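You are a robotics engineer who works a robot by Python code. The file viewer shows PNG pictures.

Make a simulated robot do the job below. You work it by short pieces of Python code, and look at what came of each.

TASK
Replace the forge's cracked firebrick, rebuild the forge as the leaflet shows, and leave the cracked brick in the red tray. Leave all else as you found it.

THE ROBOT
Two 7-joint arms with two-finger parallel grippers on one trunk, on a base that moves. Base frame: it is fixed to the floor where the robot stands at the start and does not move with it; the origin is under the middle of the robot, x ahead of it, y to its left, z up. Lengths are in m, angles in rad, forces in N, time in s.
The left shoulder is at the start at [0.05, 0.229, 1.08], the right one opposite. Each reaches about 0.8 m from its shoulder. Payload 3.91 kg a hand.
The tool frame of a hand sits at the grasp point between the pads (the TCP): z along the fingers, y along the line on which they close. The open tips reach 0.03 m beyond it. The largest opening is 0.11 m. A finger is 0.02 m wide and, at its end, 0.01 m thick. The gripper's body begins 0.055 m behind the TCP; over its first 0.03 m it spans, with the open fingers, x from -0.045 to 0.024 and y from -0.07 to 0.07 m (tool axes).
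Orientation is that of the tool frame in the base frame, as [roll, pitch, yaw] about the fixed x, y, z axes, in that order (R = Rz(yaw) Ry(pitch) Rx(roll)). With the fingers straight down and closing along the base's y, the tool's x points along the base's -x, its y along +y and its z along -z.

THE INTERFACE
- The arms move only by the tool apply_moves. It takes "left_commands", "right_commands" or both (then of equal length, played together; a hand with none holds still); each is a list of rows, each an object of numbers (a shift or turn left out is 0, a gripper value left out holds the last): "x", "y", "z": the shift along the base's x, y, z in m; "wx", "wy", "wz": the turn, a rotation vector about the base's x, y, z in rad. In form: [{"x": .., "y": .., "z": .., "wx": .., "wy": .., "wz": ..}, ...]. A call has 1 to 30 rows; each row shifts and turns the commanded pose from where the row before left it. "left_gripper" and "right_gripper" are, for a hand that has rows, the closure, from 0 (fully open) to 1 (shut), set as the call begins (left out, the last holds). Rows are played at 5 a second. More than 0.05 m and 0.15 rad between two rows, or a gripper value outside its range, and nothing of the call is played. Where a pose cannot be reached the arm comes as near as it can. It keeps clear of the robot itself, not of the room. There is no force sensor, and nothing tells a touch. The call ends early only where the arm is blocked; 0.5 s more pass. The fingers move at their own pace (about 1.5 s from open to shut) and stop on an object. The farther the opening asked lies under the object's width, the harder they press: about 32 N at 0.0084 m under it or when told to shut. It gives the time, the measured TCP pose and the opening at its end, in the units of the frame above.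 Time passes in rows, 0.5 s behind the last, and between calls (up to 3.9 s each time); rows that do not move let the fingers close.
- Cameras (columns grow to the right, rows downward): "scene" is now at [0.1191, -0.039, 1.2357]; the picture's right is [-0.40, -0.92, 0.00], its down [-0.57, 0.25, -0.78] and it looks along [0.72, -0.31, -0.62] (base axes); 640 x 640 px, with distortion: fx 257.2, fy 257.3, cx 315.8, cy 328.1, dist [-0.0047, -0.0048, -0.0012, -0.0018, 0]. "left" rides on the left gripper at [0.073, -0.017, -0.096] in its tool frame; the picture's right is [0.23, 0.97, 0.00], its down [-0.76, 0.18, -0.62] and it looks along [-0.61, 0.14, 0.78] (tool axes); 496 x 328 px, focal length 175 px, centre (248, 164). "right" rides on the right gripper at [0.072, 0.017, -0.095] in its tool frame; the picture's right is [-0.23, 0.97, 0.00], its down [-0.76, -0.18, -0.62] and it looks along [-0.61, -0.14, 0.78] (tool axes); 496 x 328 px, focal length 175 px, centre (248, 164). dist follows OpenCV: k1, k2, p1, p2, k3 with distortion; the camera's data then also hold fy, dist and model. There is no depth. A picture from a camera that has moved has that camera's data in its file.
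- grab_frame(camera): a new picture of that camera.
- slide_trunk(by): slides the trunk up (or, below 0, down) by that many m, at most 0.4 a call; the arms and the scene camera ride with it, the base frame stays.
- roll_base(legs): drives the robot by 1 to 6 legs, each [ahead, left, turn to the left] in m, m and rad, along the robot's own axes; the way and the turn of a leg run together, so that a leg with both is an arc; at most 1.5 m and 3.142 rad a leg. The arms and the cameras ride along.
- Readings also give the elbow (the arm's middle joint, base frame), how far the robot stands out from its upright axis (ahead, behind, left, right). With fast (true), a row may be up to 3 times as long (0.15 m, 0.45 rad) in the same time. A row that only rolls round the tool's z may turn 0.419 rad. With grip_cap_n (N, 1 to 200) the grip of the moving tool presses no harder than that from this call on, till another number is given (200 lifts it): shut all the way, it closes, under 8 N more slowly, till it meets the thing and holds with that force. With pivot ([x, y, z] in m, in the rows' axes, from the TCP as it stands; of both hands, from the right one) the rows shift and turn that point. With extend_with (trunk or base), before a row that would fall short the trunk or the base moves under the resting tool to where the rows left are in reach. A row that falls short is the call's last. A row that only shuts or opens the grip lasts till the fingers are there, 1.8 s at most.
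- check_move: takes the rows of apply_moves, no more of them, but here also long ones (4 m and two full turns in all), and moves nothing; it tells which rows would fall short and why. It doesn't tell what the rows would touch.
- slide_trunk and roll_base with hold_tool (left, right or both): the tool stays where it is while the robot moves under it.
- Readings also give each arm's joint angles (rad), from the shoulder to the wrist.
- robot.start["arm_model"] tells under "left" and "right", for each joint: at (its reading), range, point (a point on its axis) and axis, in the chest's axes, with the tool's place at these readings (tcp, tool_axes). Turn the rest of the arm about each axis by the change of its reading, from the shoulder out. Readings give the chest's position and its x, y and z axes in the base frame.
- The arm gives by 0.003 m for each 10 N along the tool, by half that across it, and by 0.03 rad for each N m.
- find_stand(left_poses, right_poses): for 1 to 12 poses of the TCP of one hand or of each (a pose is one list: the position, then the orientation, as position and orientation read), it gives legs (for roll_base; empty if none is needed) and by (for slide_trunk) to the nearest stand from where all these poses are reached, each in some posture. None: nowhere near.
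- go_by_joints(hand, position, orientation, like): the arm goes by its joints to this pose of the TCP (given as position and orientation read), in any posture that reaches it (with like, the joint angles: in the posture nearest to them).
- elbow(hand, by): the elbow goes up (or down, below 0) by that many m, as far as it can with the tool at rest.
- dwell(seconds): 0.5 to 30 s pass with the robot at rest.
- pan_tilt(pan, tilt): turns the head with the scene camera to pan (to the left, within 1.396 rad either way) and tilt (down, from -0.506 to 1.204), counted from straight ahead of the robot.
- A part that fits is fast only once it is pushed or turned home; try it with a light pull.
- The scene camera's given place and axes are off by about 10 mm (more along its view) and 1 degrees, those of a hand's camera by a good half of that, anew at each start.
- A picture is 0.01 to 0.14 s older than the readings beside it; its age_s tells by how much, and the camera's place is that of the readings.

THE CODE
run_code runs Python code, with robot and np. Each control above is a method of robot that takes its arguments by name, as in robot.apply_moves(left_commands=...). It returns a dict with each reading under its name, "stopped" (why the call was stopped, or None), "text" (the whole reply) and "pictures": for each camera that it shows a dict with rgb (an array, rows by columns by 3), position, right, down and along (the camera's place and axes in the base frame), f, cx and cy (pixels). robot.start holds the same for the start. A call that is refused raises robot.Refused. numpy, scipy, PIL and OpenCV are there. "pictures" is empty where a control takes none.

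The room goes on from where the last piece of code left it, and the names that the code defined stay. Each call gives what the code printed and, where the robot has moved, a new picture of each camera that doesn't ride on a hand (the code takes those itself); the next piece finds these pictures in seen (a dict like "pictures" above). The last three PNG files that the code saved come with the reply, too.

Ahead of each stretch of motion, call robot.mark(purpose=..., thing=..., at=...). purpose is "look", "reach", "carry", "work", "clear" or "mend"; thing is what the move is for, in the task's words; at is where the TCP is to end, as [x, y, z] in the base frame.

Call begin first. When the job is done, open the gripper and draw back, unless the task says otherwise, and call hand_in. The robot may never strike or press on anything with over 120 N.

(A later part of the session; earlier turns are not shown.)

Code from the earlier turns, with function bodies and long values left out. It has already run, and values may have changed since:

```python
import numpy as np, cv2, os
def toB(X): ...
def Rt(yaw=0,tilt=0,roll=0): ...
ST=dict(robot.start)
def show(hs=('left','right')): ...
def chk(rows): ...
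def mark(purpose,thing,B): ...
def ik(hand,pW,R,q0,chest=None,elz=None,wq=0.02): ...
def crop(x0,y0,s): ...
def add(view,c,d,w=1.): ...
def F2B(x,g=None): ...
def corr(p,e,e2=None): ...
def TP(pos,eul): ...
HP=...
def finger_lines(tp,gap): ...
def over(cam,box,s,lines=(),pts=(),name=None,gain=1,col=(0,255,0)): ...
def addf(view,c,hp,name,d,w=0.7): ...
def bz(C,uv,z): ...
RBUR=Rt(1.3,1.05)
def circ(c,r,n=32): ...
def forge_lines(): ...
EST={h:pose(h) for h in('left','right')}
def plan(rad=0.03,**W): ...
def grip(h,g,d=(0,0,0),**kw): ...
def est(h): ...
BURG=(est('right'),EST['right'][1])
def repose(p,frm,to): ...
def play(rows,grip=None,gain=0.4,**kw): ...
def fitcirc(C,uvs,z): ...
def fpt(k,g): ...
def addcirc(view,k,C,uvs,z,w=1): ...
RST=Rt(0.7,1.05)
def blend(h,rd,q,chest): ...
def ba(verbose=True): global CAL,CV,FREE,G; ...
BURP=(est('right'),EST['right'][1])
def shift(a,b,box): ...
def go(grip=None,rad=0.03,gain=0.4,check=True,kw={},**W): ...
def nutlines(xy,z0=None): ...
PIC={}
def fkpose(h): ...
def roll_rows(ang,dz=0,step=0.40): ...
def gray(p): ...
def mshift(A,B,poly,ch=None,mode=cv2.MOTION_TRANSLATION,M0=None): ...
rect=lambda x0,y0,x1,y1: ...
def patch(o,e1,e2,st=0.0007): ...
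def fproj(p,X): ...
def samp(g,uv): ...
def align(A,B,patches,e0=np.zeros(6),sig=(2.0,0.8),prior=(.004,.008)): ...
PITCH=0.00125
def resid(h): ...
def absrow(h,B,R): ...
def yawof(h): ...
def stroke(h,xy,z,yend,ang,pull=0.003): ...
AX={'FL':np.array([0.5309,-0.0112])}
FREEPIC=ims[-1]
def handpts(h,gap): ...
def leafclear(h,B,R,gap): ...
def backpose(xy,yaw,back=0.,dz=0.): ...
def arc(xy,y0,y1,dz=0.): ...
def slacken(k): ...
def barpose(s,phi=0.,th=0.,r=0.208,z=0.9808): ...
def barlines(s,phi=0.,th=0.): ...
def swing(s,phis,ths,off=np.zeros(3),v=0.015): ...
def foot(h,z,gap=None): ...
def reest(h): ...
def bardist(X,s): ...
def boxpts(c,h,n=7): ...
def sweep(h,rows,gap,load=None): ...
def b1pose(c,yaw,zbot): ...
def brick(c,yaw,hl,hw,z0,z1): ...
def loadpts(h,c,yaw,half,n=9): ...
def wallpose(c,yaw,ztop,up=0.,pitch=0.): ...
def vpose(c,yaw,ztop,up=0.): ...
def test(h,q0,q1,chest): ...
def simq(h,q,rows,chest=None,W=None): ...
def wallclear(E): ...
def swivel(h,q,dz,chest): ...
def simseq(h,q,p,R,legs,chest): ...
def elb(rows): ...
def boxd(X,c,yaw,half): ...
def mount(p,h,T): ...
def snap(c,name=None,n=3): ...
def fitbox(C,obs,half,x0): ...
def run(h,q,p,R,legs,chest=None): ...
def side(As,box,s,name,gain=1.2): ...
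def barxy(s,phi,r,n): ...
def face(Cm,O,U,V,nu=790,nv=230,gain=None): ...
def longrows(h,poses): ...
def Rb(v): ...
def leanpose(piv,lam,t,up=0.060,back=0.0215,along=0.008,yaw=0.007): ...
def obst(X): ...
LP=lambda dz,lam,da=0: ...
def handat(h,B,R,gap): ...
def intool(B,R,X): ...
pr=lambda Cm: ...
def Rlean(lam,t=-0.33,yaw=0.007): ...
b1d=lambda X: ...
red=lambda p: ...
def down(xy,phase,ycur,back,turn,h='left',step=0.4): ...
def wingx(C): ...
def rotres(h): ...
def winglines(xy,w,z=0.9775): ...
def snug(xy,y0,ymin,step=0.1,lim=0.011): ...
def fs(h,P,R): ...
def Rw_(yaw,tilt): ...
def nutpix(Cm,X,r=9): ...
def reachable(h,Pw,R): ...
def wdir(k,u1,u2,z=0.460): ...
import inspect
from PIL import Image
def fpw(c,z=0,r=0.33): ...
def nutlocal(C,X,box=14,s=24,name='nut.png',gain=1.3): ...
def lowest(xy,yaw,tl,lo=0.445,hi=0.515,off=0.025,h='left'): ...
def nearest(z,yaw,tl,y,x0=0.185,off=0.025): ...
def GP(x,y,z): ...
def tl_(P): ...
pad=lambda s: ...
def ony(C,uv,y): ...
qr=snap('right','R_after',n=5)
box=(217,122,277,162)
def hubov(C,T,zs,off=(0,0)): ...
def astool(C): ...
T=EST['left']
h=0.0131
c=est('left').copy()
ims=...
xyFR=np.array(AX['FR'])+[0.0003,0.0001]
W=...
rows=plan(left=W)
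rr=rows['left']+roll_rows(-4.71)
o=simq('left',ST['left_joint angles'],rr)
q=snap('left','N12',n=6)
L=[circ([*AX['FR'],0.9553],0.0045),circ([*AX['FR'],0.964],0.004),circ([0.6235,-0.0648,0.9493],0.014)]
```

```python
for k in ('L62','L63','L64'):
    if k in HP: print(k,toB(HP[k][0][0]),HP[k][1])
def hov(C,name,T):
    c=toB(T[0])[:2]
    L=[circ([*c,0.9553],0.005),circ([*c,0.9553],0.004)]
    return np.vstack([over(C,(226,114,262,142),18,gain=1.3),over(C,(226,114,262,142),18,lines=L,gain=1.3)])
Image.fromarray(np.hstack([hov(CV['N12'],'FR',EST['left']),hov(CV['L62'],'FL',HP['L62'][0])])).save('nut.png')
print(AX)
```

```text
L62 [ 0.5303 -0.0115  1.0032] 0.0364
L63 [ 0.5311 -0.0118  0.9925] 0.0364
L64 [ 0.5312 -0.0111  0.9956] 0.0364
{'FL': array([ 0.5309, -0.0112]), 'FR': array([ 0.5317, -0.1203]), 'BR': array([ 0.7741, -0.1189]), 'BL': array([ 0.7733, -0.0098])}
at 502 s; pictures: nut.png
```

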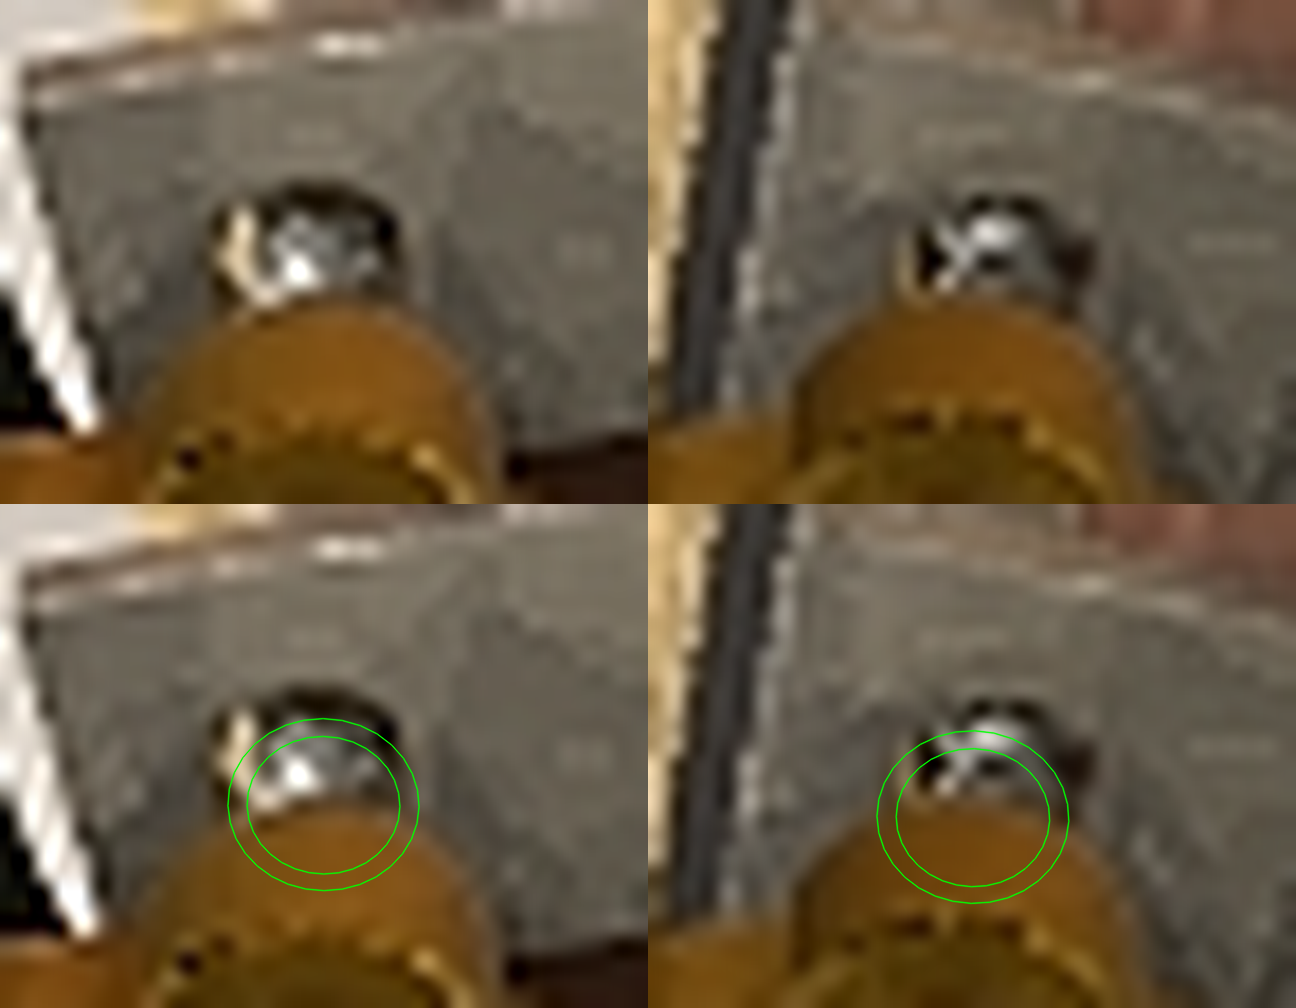

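```python
xyFR=np.array([0.5316,-0.1202])
r=go(left=[(np.array([*xyFR,0.9925]),Rt(4.3),0.005)],gain=0)
print('resid',resid('left'),rotres('left'))
q=snap('left','N13',n=4)
rows={'left':roll_rows(-5.4,-PITCH*5.4/2/np.pi-0.0004,0.36)}
t=chk(rows);print(t)
side([CV['N12'],q,CV['L63']],(217,112,277,162),7,'nut.png',gain=1.4)
```

```text
left n 4  |J6| max 1.56 end [0.503 0.179 1.197] q [ 1.35  0.54 -1.64  2.25 -1.83  1.54  2.7 ]
  left read-est mm [0.2 0.5 1.6] mrad [ 1. -2. -3.] | fk-est [0.1 0.7 2.3] [ 1. -0. -1.] gap 0.0365
resid [0.0002 0.0006 0.002 ] -0.002
every row is in reach
at 503 s; pictures: scene, nut.png
```

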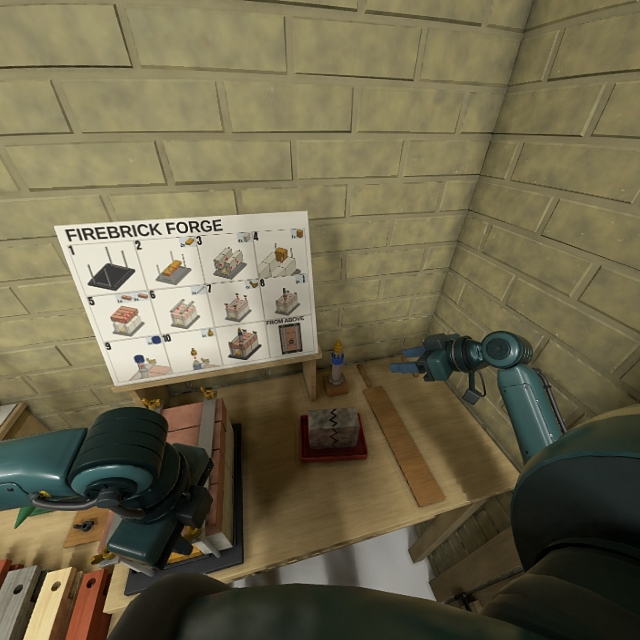

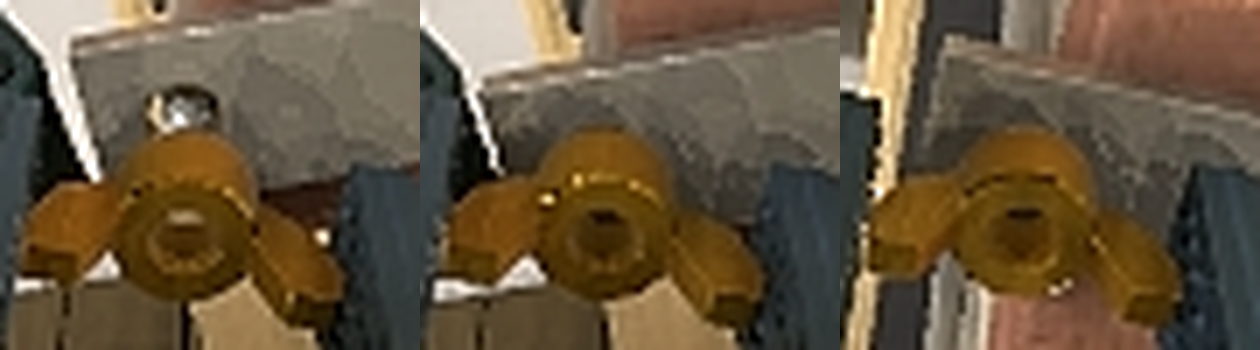

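```python
mark('work','wing nut',[*xyFR,0.9915])
r=play({'left':roll_rows(-5.4,-PITCH*5.4/2/np.pi,0.36)},gain=0)
print('resid',resid('left'),rotres('left'),est('left'));show(('left',))
q=snap('left','N14',n=4)
r=play({'left':[dict(z=0.0045)]},gain=0)
print('pull resid',resid('left'),est('left'))
q2=snap('left','N15',n=4)
side([CV['N13'],q,q2],(217,112,277,162),7,'nut.png',gain=1.4)
```

```text
left read-est mm [0.9 2.  0.7] mrad [-1. -1. -1.] | fk-est [0.3 0.1 2.7] [ 1. -2.  3.] gap 0.0365
resid [0.0005 0.0008 0.0019] 0.0013 [ 0.5316 -0.1202  0.9914]
left B [ 0.5325 -0.1182  0.9921] z [ 0.001 -0.001 -1.   ] yaw -1.101 gap 0.0365 elbB [0.523 0.163 1.286] q [1.705, 0.469, -1.972, 2.248, -1.695, 1.232, -2.634]
t 506.8 stopped None chest [ 0.2531 -0.2409  1.2545]
  left read-est mm [ 1.   2.  -3.8] mrad [ 1. -0. -1.] | fk-est [-0.4  0.4 -2.1] [ 2. -2.  1.] gap 0.0365
pull resid [ 0.0001  0.001  -0.0028] [ 0.5316 -0.1202  0.9959]
at 507 s; pictures: scene, nut.png
```

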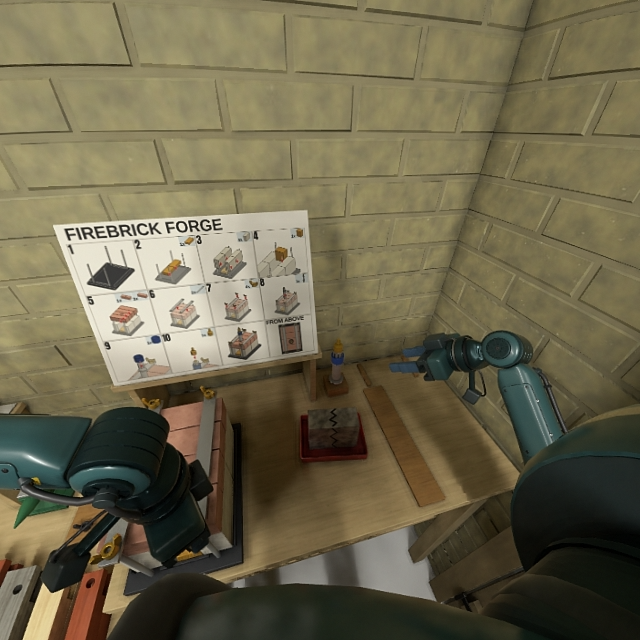

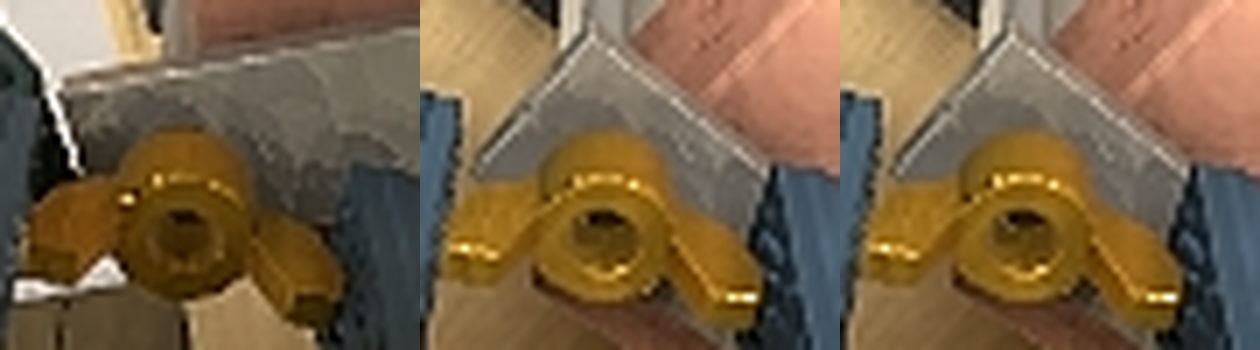

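```python
xy=np.array([0.5318,-0.1199]);ph=3.4;yc=4.3-5.4
mark('work','wing nut',[*xy,0.989])
for i in range(3):
    ph,yc,r=down(xy,ph,yc,1.5*np.pi,1.5*np.pi)
    print('rotres',rotres('left'),'resid',resid('left'))
    snap('left','N2%d'%i,n=2)
    if r['stopped'] or abs(rotres('left'))>0.012: break
side([CV['N2%d'%j] for j in range(i+1)],(207,102,287,172),5.5,'nut.png',gain=1.3)
show(('left',))
```

```text
left read-est mm [-0.3 -0.5 -2. ] mrad [-1. -1. -1.] | fk-est [-0.9 -0.6 -0.4] [ 1. -1.  2.] gap 0.0477
  left read-est mm [-0.4  0.3 -1. ] mrad [ 3. -1.  2.] | fk-est [-0.1  0.3  0.2] [ 2. -1.  8.] gap 0.0477
  left read-est mm [-0.5  0.6 -1.2] mrad [ 4. -0. -5.] | fk-est [-0.2  0.5 -0.1] [ 3. -1.  1.] gap 0.0169
  left read-est mm [ 0.7 -0.5 -1.2] mrad [  1.   3. -10.] | fk-est [-0.  -0.1 -1.7] [ 1.  3. -5.] gap 0.0169
phase 3.40 -> 2.65 gap 0.0169 -> 0.0169 dz resid -0.0009 None
rotres -0.0073 resid [ 0.0002 -0.0003 -0.0015]
  left read-est mm [ 0.2 -0.9 -1.3] mrad [  1.   3. -10.] | fk-est [ 0.  -1.1 -1.3] [-0.  2. -7.] gap 0.0477
  left read-est mm [ 0.   0.3 -1.3] mrad [-1. -2.  1.] | fk-est [-0.4 -0.1 -1.6] [-2. -1.  4.] gap 0.0477
  left read-est mm [-0.   0.6 -1.4] mrad [-2.  2. -6.] | fk-est [-0.8 -0.1 -1.7] [-2.  1. -3.] gap 0.0364
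  left read-est mm [ 0.7  0.7 -1.7] mrad [-0. -2. -5.] | fk-est [-0.2 -0.2 -0.6] [-1. -2. -1.] gap 0.0364
phase 2.65 -> 1.90 gap 0.0364 -> 0.0364 dz resid 0.0005 None
rotres -0.0029 resid [ 0.0001  0.0002 -0.0011]
  left read-est mm [ 0.7  0.8 -1.7] mrad [-0. -2. -3.] | fk-est [-0.3  0.3 -0.8] [-2. -1.  1.] gap 0.0477
  left read-est mm [ 0.8  0.5 -1.5] mrad [-1.  2.  0.] | fk-est [-0.1  0.2 -0.9] [0. 2. 3.] gap 0.0477
  left read-est mm [ 0.3  0.9 -1.5] mrad [ -1.   1. -10.] | fk-est [-0.7 -0.  -0.6] [-0.  0. -5.] gap 0.0168
  left read-est mm [ 0.5  0.  -0.7] mrad [ -1.   2. -11.] | fk-est [-0.5 -0.  -0.4] [-2.  1. -8.] gap 0.0167
phase 1.90 -> 1.15 gap 0.0168 -> 0.0167 dz resid 0.0005 None
rotres -0.0095 resid [-0.0001  0.     -0.0005]
left B [ 0.5323 -0.1199  0.9885] z [-0.002 -0.001 -1.   ] yaw -1.111 gap 0.0167 elbB [0.522 0.161 1.288] q [1.696, 0.466, -1.988, 2.243, -1.71, 1.218, -2.644]
t 530.0 stopped None chest [ 0.2539 -0.2426  1.2567]
at 530 s; pictures: scene, nut.png
```

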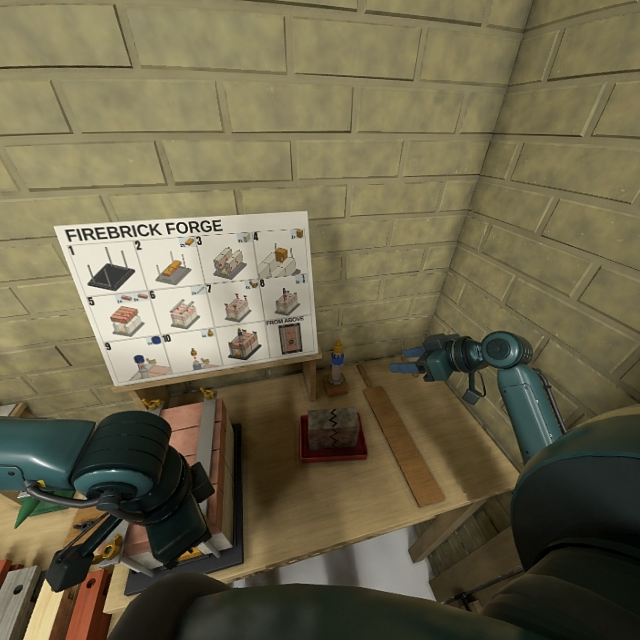

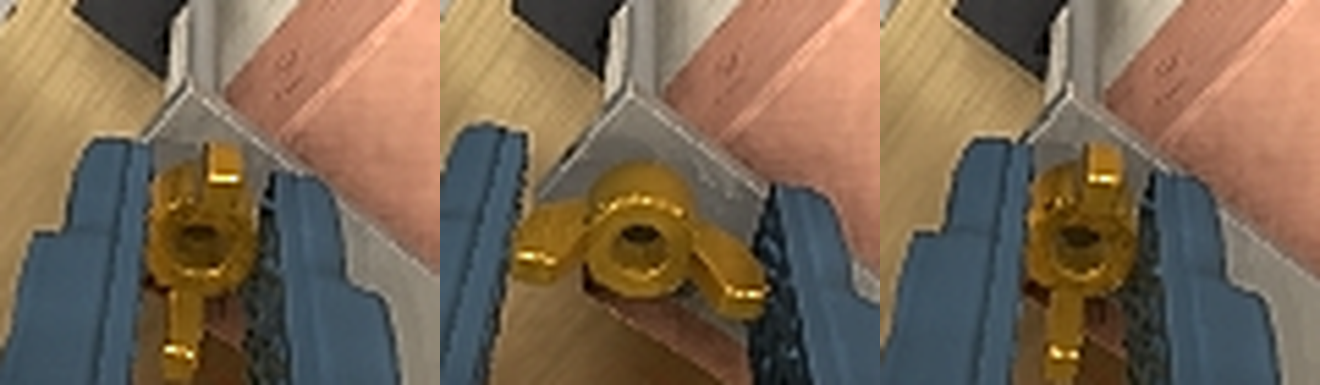

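```python
ph,yc,r=down(xy,ph,yc,1.5*np.pi,1.5*np.pi)
print('rotres',rotres('left'),'resid',resid('left'))
q=snap('left','N23',n=3)
side([CV['N21'],q],(207,102,287,172),7,'nut.png',gain=1.3)
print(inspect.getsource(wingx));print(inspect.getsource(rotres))
```

```text
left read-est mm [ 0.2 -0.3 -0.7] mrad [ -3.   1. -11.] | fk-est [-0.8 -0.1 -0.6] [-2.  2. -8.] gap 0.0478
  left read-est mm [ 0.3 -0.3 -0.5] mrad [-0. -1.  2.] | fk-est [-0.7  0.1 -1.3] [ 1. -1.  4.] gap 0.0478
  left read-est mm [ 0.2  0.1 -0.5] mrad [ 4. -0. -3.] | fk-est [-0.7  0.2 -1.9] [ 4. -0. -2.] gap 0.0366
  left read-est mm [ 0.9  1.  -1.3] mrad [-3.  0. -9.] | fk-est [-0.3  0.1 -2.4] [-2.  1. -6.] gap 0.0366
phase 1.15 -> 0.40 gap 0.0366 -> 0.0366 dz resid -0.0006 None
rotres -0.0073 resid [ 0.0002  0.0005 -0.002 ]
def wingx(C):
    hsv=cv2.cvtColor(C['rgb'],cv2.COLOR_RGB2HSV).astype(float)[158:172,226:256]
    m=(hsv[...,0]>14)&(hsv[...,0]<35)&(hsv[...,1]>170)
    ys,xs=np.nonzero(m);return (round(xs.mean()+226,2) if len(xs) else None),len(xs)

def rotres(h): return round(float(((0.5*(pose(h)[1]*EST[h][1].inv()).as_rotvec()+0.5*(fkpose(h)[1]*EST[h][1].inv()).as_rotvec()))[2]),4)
at 537 s; pictures: scene, nut.png
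```

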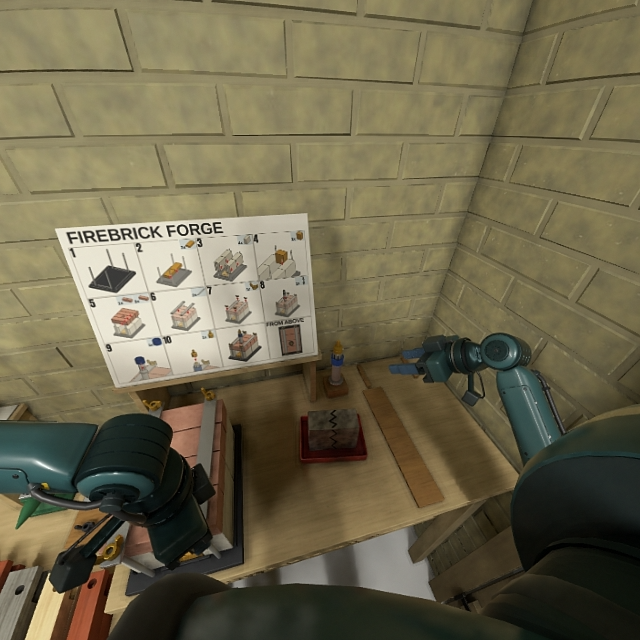

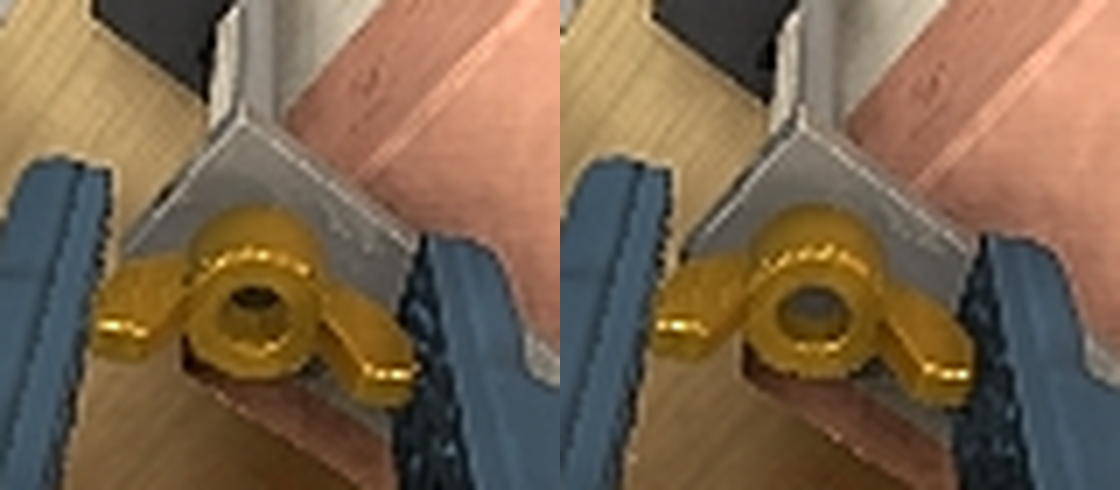

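```python
print('ref',wingx(CV['N22']))
ph2,yc,r=down(xy,1.3,yc,1.5*np.pi,1.6)
q=snap('left','N24',n=2);print('rotres',rotres('left'),'resid',resid('left'),wingx(q))
side([CV['N22'],q],(207,102,287,182),7,'nut.png',gain=1.3)
```

```text
ref (np.float64(241.9), 135)
  left read-est mm [-0.5 -0.3 -0.7] mrad [-3.  0. -9.] | fk-est [-0.3 -0.1 -2.8] [-3.  1. -8.] gap 0.0477
  left read-est mm [-0.7 -0.7 -1.1] mrad [-5. -1.  0.] | fk-est [-0.1  0.2 -2.5] [-2. -1.  4.] gap 0.0477
  left read-est mm [ 0.2 -0.1 -1.3] mrad [ 2. -3. -9.] | fk-est [-0.7  0.3 -1.3] [ 3. -1. -5.] gap 0.0167
  left read-est mm [ 1.3 -0.8 -0.8] mrad [-2. -5. -1.] | fk-est [-0.1 -0.5 -1.8] [-0. -3.  0.] gap 0.0158
phase 1.30 -> 1.05 gap 0.0167 -> 0.0158 dz resid -0.0001 None
rotres -0.0002 resid [ 0.0005 -0.0006 -0.0014] (np.float64(243.61), 62)
at 543 s; pictures: scene, nut.png
```

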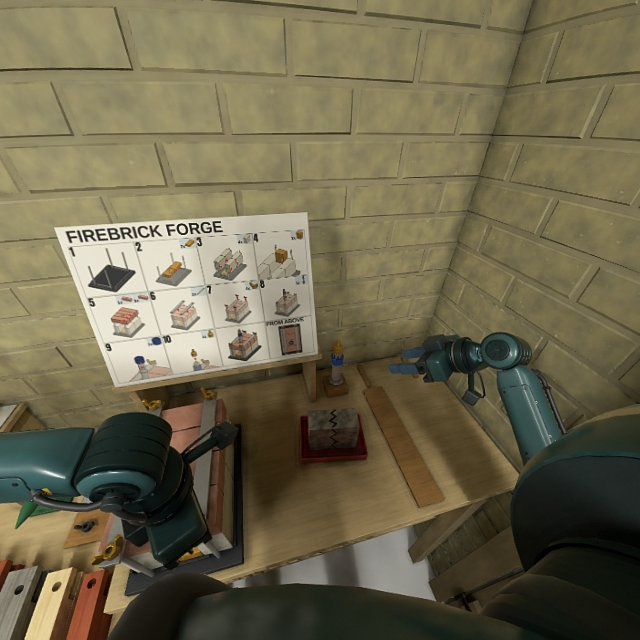

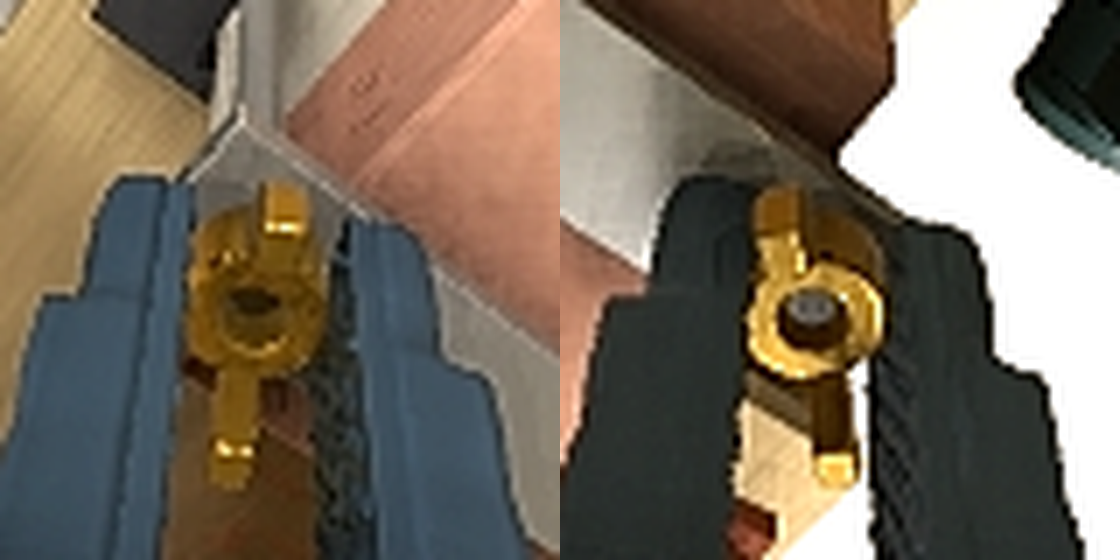

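```python
ims=[CV['N24']]
for i in range(2):
    r=play({'left':[dict(wz=-0.2)]},gain=0);yc-=0.2
    q=snap('left','N25%d'%i,n=2);ims.append(q)
    print('rotres',rotres('left'),'resid',resid('left'),wingx(q),ST['left_finger_gap'])
    if rotres('left')>0.008 or ST['left_finger_gap']>0.019: break
side(ims,(207,102,287,182),5.5,'nut.png',gain=1.3)
```

```text
left read-est mm [ 1.3 -1.  -0.8] mrad [-4. -4. -2.] | fk-est [ 0.3 -0.8 -1.4] [-4. -4.  2.] gap 0.0158
rotres -0.0 resid [ 0.0007 -0.0009 -0.0012] (np.float64(245.74), 57) 0.0158
  left read-est mm [ 1.  -0.8 -0.8] mrad [-4. -1.  0.] | fk-est [-0.2 -0.5 -1.5] [-6. -0.  3.] gap 0.0159
rotres 0.0015 resid [ 0.0003 -0.0006 -0.0012] (np.float64(246.53), 59) 0.0159
at 544 s; pictures: scene, nut.png
```

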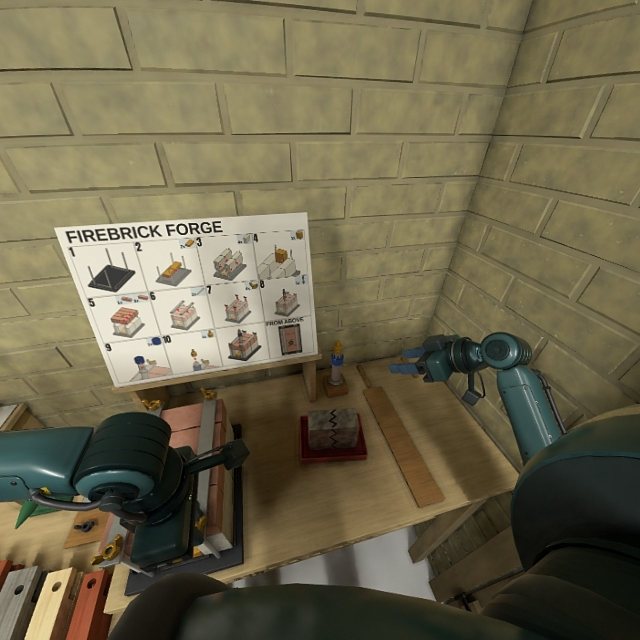

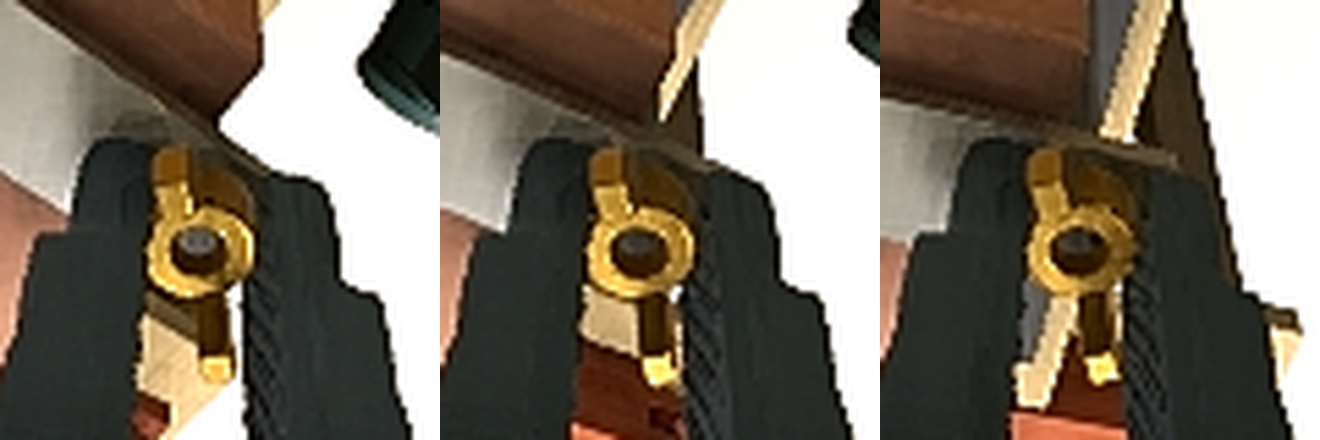

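```python
ims=[ims[-1]]
for i in range(2):
    r=play({'left':[dict(wz=-0.22)]},gain=0);yc-=0.22
    q=snap('left','N26%d'%i,n=2);ims.append(q)
    print('rotres',rotres('left'),'resid',resid('left'),wingx(q),ST['left_finger_gap'])
    if rotres('left')>0.007 or ST['left_finger_gap']>0.0168: break
side(ims,(207,102,287,182),5.5,'nut.png',gain=1.3);print(yc)
```

```text
left read-est mm [ 1.  -0.5 -0.8] mrad [-3.  4.  7.] | fk-est [-0.  -0.2  0.1] [-4.  3.  7.] gap 0.0161
rotres 0.0071 resid [ 0.0004 -0.0003 -0.0002] (np.float64(247.22), 54) 0.0161
1.3923889803846892
at 544 s; pictures: scene, nut.png
```

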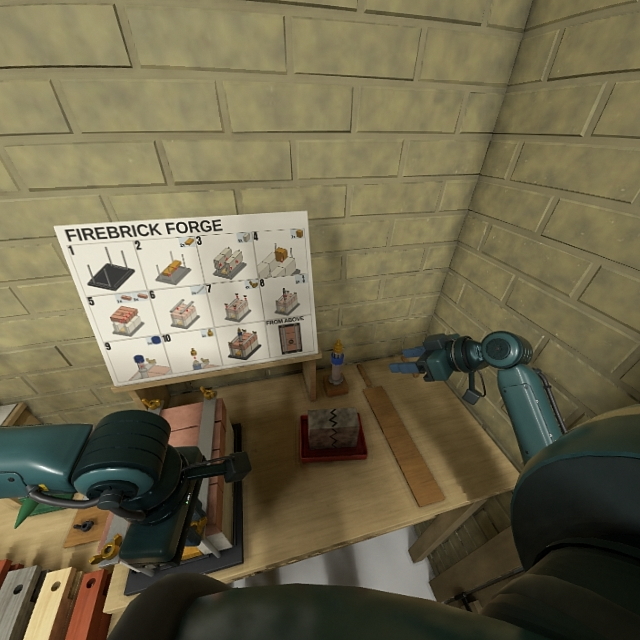

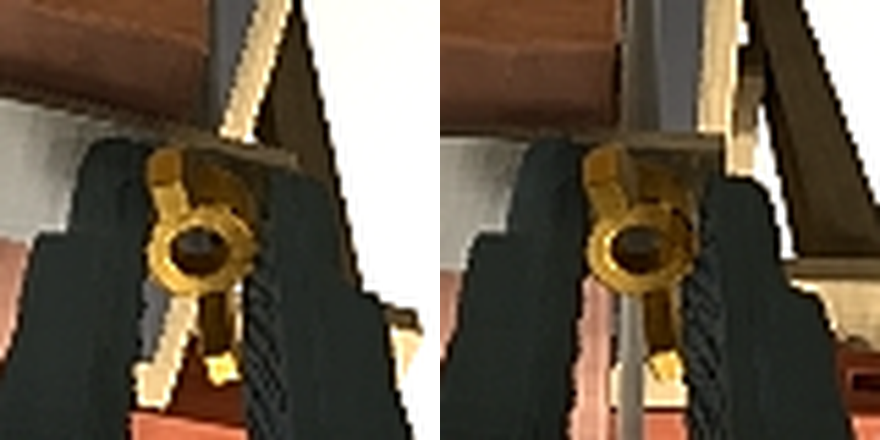

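```python
print(BURP,BURG,RST.as_euler('xyz'),Rt(0.7,1.05).as_euler('xyz'))
mark('clear','wing nut',[0.45,0.06,1.07])
r=grip('left',0.05,gain=0)
snap('left','N27',n=2)
c=est('left')
zt=toB(RST.apply([0,0,1]));BP=np.array(BURP[0])
WL=[(np.array([c[0],c[1],1.04]),Rt(yc),0.03),(np.array([0.45,0.06,1.07]),Rt(0.3,0.5))]
WR=[(BP-0.06*zt,RST,0.02)]
mark('reach','burner',BP)
r=go(left=WL,right=WR)
show()
qr=snap('right','B0',n=5);ql=snap('left','B0l',n=5)
def burlines(xy,z0):
    return [circ([*xy,z0],0.012),circ([*xy,z0-0.03],0.012),[[*xy,z0-0.08],[*xy,z0+0.08]]]
over(qr,(120,0,400,200),4.4,lines=burlines(BP[:2],BP[2]),name='right.png',gain=1.2)
over(ql,(0,0,496,328),2.5,lines=[circ([0.6235,-0.0648,0.9493],0.014)],name='left.png')
```

```text
(array([ 0.8592, -0.4331,  0.8783]), Rotation.from_matrix(array([[-0.4298, -0.5038,  0.7493],
                            [-0.2507,  0.8638,  0.437 ],
                            [-0.8674, -0.    , -0.4976]]))) (array([ 0.6245, -0.0644,  0.9915]), Rotation.from_matrix(array([[-0.2099, -0.9013,  0.3789],
                            [-0.4479,  0.4331,  0.7822],
                            [-0.8691, -0.0055, -0.4946]]))) [ 3.1416  1.05   -2.6136] [ 3.1416  1.05   -2.6136]
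  left read-est mm [ 1.  -0.5 -0.8] mrad [-4.  4. -6.] | fk-est [-0.  -0.2  0.2] [-5.  3. -2.] gap 0.0503
left n 13  |J6| max 1.54 end [0.228 0.301 1.254] q [ 1.93  1.57 -2.11  2.91 -2.24  1.49 -1.65]
right n 13 wall 0.072 |J6| max 1.36 end [ 0.398 -0.54   0.963] q [ 0.08  0.27  0.29  1.62  1.04 -1.05 -0.94]
Traceback (most recent call last):
  File "code218", line 10, in <module>
    r=go(left=WL,right=WR)
  File "code34", line 14, in go
    if 'every row' not in t: raise Exception(t)
                             ^^^^^^^^^^^^^^^^^^
Exception: left hand would fall short: row 6, 7, 8, 9, 10, 11, 12, 13 (row 6: joint 4 at its end (1 is at the shoulder); short by 0.006 m and 0.035 rad; the last pose is in reach with the trunk moved by -0.25 m; with extend_with the robot looks for a place from which the rows are in reach)
at 545 s; pictures: scene
```

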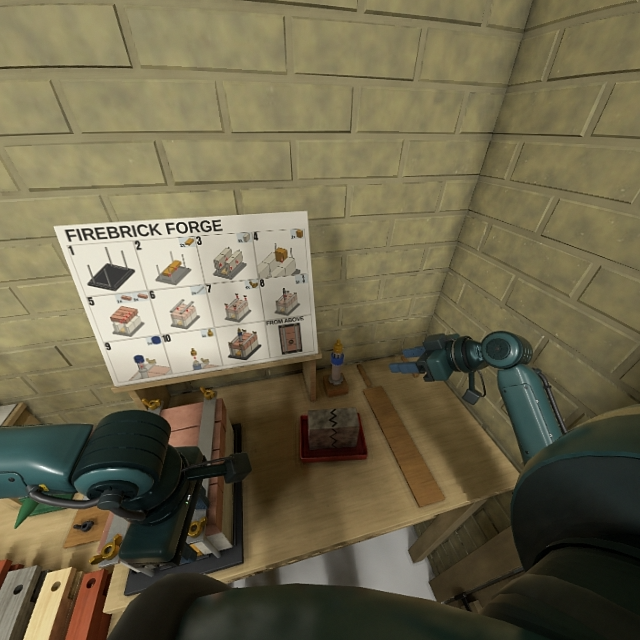

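```python
WL=[(np.array([c[0],c[1],1.045]),Rt(yc),0.03),(np.array([0.55,0.13,1.06]),Rt(-0.25,0.1))]
mark('reach','burner',BP)
r=go(left=WL,right=WR)
show()
qr=snap('right','B0',n=5);ql=snap('left','B0l',n=5)
def burlines(xy,z0):
    return [circ([*xy,z0],0.012),circ([*xy,z0-0.03],0.012),[[*xy,z0-0.08],[*xy,z0+0.08]]]
over(qr,(120,0,400,200),4.4,lines=burlines(BP[:2],BP[2]),name='right.png',gain=1.2)
over(ql,(0,0,496,328),2.5,lines=[circ([0.6235,-0.0648,0.9493],0.014)],name='left.png')
```

```text
left n 16  |J6| max 1.42 end [0.284 0.302 1.269] q [ 1.79  1.39 -1.84  2.23 -1.61  1.42 -2.73]
right n 16 wall 0.071 |J6| max 1.36 end [ 0.398 -0.54   0.963] q [ 0.08  0.27  0.29  1.62  1.04 -1.05 -0.94]
  left read-est mm [ 0.3 -0.8 -0.3] mrad [ 4.  2. -5.] | fk-est [-0.9 -0.7 -0.7] [ 5.  4. -2.] gap 0.0503
  right read-est mm [ 0.7 -0.6  0.7] mrad [ 4.  2. -1.] | fk-est [ 1.  -0.5 -0.2] [ 3.  2. -1.] gap 0.0549
left B [0.5503 0.1292 1.0597] z [ 0.095 -0.021 -0.995] yaw -0.255 gap 0.0503 elbB [0.285 0.304 1.267] q [1.742, 1.395, -1.789, 2.234, -1.62, 1.428, -2.726]
right B [ 0.8201 -0.4672  0.9089] z [ 0.663  0.56  -0.497] yaw 0.699 gap 0.0549 elbB [ 0.4   -0.537  0.964] q [0.079, 0.271, 0.29, 1.616, 1.04, -1.052, -0.941]
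t 548.7 stopped None chest [ 0.2529 -0.2413  1.2577]
at 549 s; pictures: scene, right.png, left.png
```

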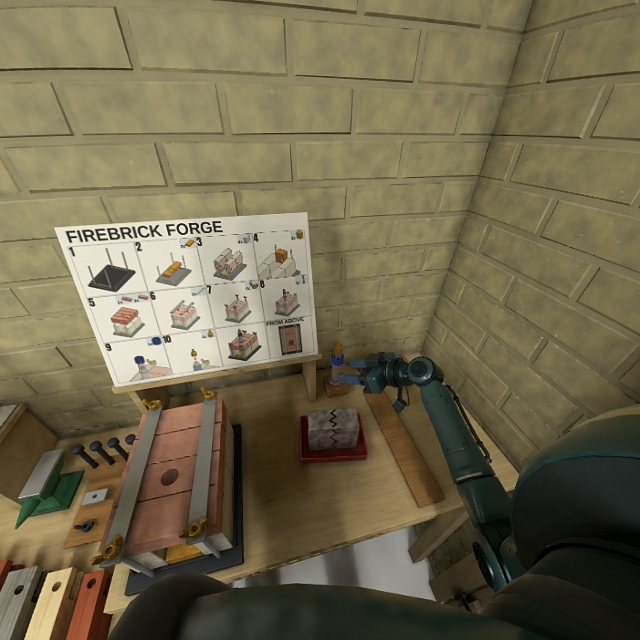

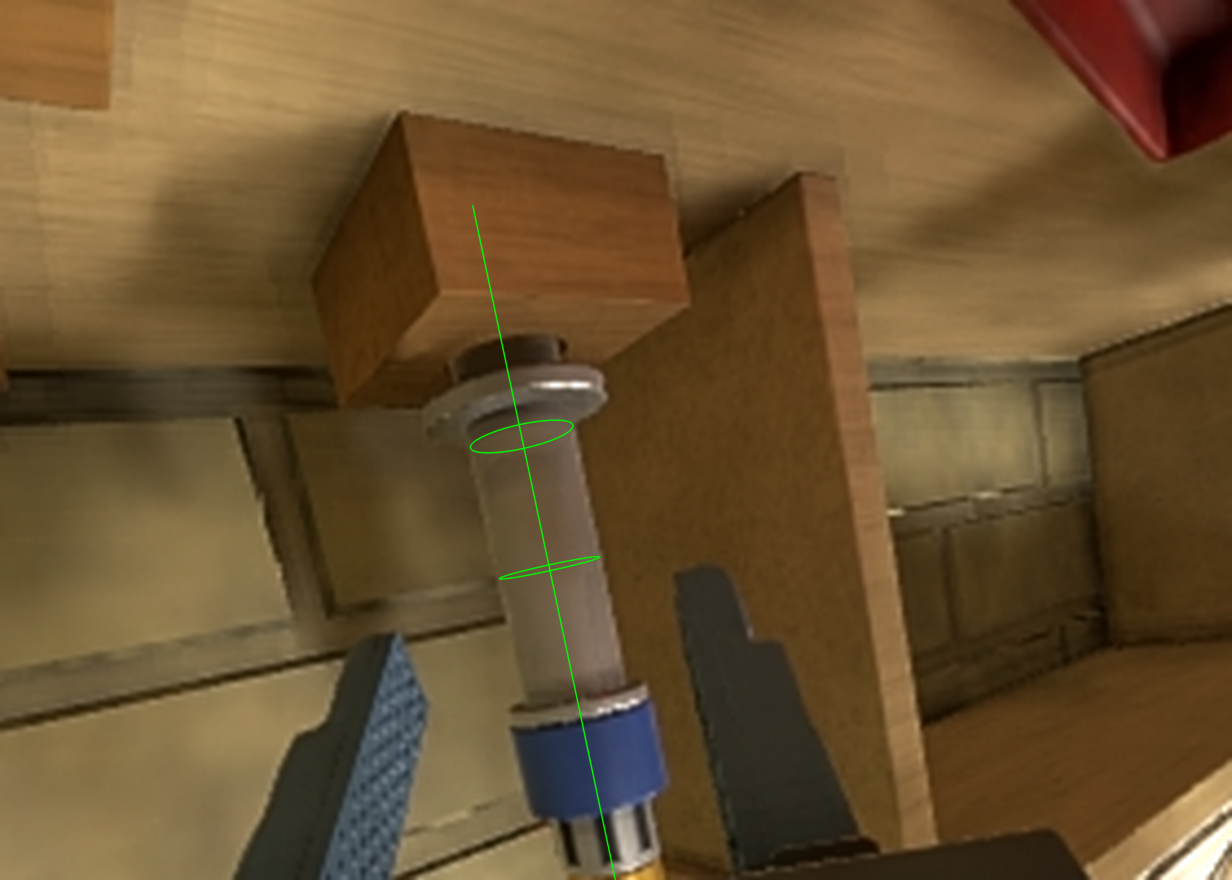

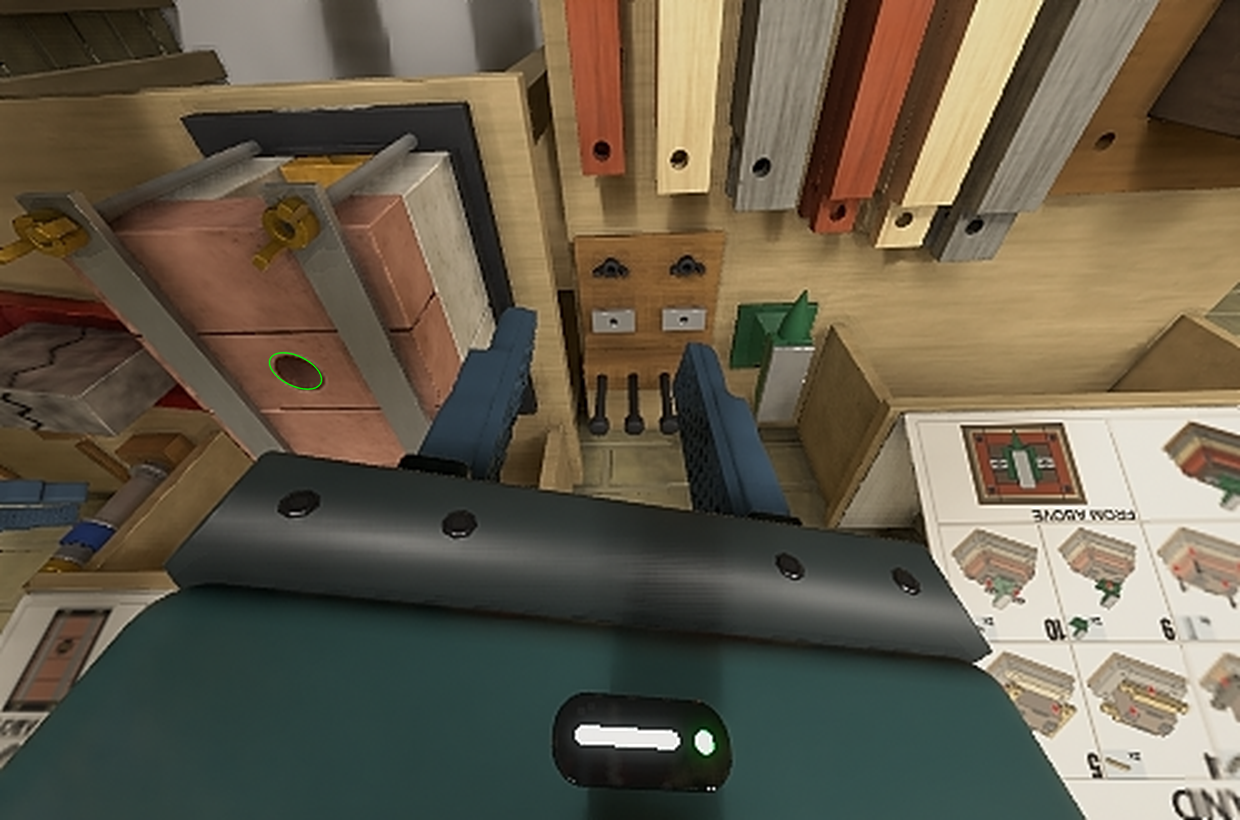

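```python
r=go(right=[(BP,RST,0.02)],gain=0.4)
snap('right','B1',n=3)
r=grip('right',0,gain=0)
print(resid('right'),ST['right_finger_gap'])
qr=snap('right','B2',n=4)
print([k for k in PIC],[ (k,HP[k][1]) for k in HP if k.startswith('R') and HP[k][1]<0.026 and HP[k][1]>0.022])
side([CV['B1'],qr],(150,0,370,200),2.9,'right.png',gain=1.2)
```

```text
right n 5 wall 0.138 |J6| max 1.04 end [ 0.434 -0.515  0.967] q [ 0.21  0.22  0.21  1.4   1.   -0.96 -1.01]
  right read-est mm [ 0.3 -0.8  0.5] mrad [ 3.  1. -2.] | fk-est [-0.3 -0.1  0.1] [ 3.  2. -0.] gap 0.0549
  right read-est mm [ 0.3 -0.6  0.7] mrad [ 2.  2. -0.] | fk-est [-1.  -0.3 -1.2] [-0.  3. -0.] gap 0.0242
[-0.0005 -0.0004 -0.0005] 0.0242
['FL0', 'FL5', 'FLpark', 'FR0', 'FRpark', 'BRslack', 'BLslack', 'barL0', 'barLout', 'barR0', 'barRout', 'b2open', 'b2grip', 'b2park', 'b2parkopen', 'b1open', 'b1grip', 'b1up', 'b1park', 'b1parkopen', 'wopen', 'wgrip', 'b1regrip', 'b1side', 'b2regrip', 'roofdone', 'FLheld', 'FLtight', 'FRheld0', 'FRheld'] [('R5', 0.0241), ('R6', 0.0241), ('R7', 0.0241), ('R7b', 0.0241), ('R8', 0.0241), ('R9', 0.0241)]
at 551 s; pictures: scene, right.png
```

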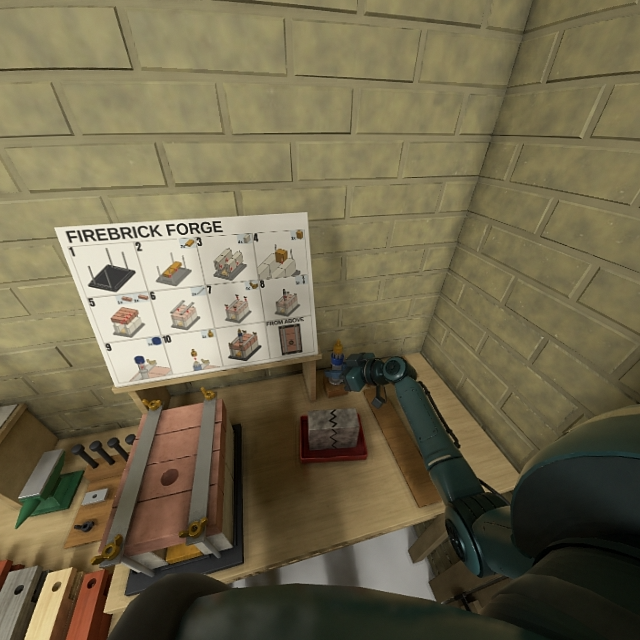

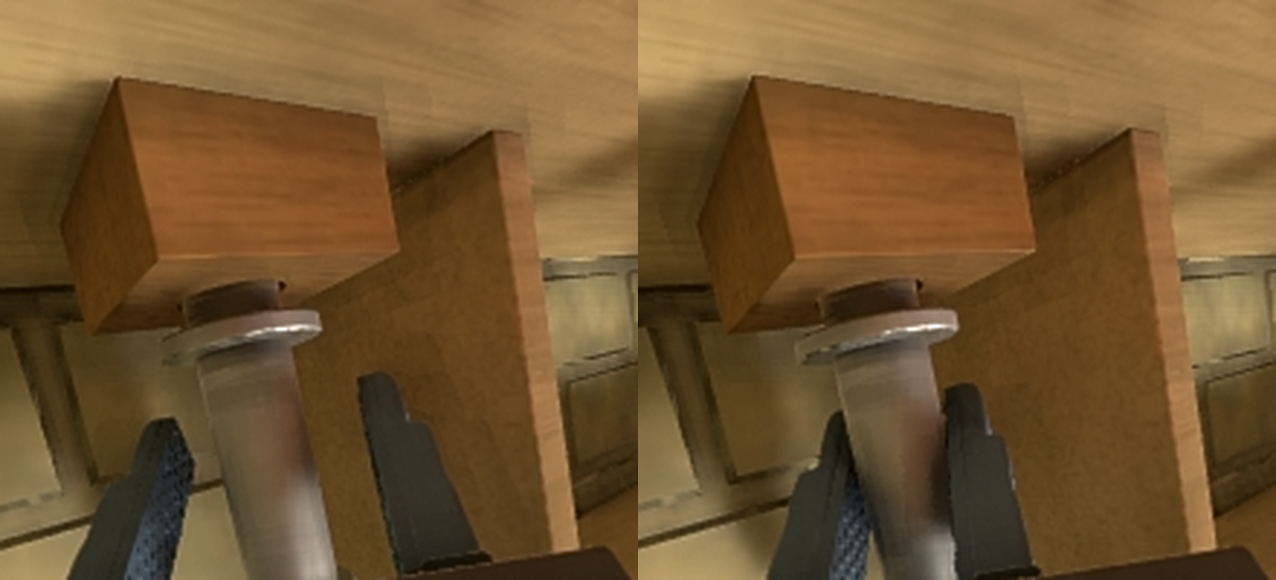

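```python
HOLE=np.array([0.6237,-0.0647]);BG=np.array([*HOLE,0.9915])
c=est('right')
WR=[(c+[0,0,0.062],RST,0.022),(np.array([0.78,-0.448,0.985]),RST,0.035),(np.array([0.665,-0.28,1.05]),Rt(1.05,1.05),0.04),(np.array([*HOLE,1.058]),RBUR,0.035),(np.array([*HOLE,1.04]),RBUR,0.012)]
rows=plan(right=WR,rad=0.02)
t=np.linspace(0,2*np.pi,12)
load=np.vstack([np.c_[r_*np.cos(t),r_*np.sin(t),np.full(12,z_)] for r_,z_ in((0.0125,-0.078),(0.02,-0.04),(0.018,0.04),(0.012,0.11))])
load=EST['right'][1].inv().apply(load)
X=sweep('right',rows['right'],0.024,load);o=obst(X);print({k:o[k] for k in('cracked','leaf','rodFR','roof')})
print('forge',boxd(X,np.array([0.652,-0.0645,0.8775]),0.007,[0.135,0.079,0.078]),'nuts',[round(boxd(X,np.array([*AX[k],0.967]),0,[0.019,0.019,0.013]),3) for k in AX])
elb(rows);print(chk(rows))
```

```text
{'cracked': 0.0231, 'leaf': 0.0275, 'rodFR': 0.0579, 'roof': 0.0204}
forge 0.006482396918247438 nuts [np.float64(0.065), np.float64(0.034), np.float64(0.099), np.float64(0.112)]
right n 20 wall 0.133 |J6| max 1.42 end [ 0.399 -0.391  0.96 ] q [ 0.17 -0.15 -0.58  2.03  0.45 -1.31 -0.43]
every row is in reach
at 551 s; pictures: scene
```

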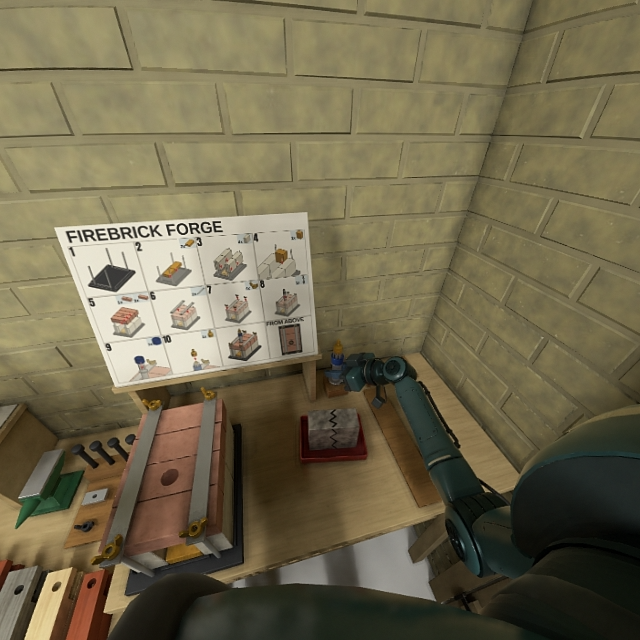

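```python
mark('carry','burner',BG)
r=go(right=WR,rad=0.02,gain=0.5)
show(('right',));print(est('right'),resid('right'))
qr=snap('right','B3',n=5);ql=snap('left','B3l',n=5)
c=est('right')
L=[circ([*HOLE,0.9493],0.014),circ([c[0],c[1],c[2]-0.078],0.0125)]
Image.fromarray(np.hstack([over(qr,(170,0,290,130),5.5,gain=1.2),over(qr,(170,0,290,130),5.5,lines=L,gain=1.2)])).save('right.png')
Image.fromarray(np.hstack([over(ql,(70,120,150,200),8,gain=1.2),over(ql,(70,120,150,200),8,lines=L,gain=1.2)])).save('left.png')
side([CV['R6'],CV['B2'],qr],(170,0,330,200),2.7,'cmp.png',gain=1.2)
```

```text
right n 20 wall 0.133 |J6| max 1.42 end [ 0.399 -0.391  0.96 ] q [ 0.17 -0.15 -0.58  2.03  0.45 -1.31 -0.43]
  right read-est mm [-0.6  0.7 -0.7] mrad [-0. -1.  4.] | fk-est [-1.3  0.4 -0.1] [ 1. -1.  5.] gap 0.0242
right B [ 0.6231 -0.064   1.0393] z [ 0.229  0.837 -0.498] yaw 1.304 gap 0.0242 elbB [ 0.427 -0.414  0.963] q [0.243, -0.054, -0.653, 2.026, 0.499, -1.253, -0.326]
t 555.4 stopped None chest [ 0.2536 -0.2415  1.2581]
[ 0.6232 -0.0645  1.0399] [-0.0005  0.0003 -0.0002]
at 555 s; pictures: scene, right.png, left.png, cmp.png
```

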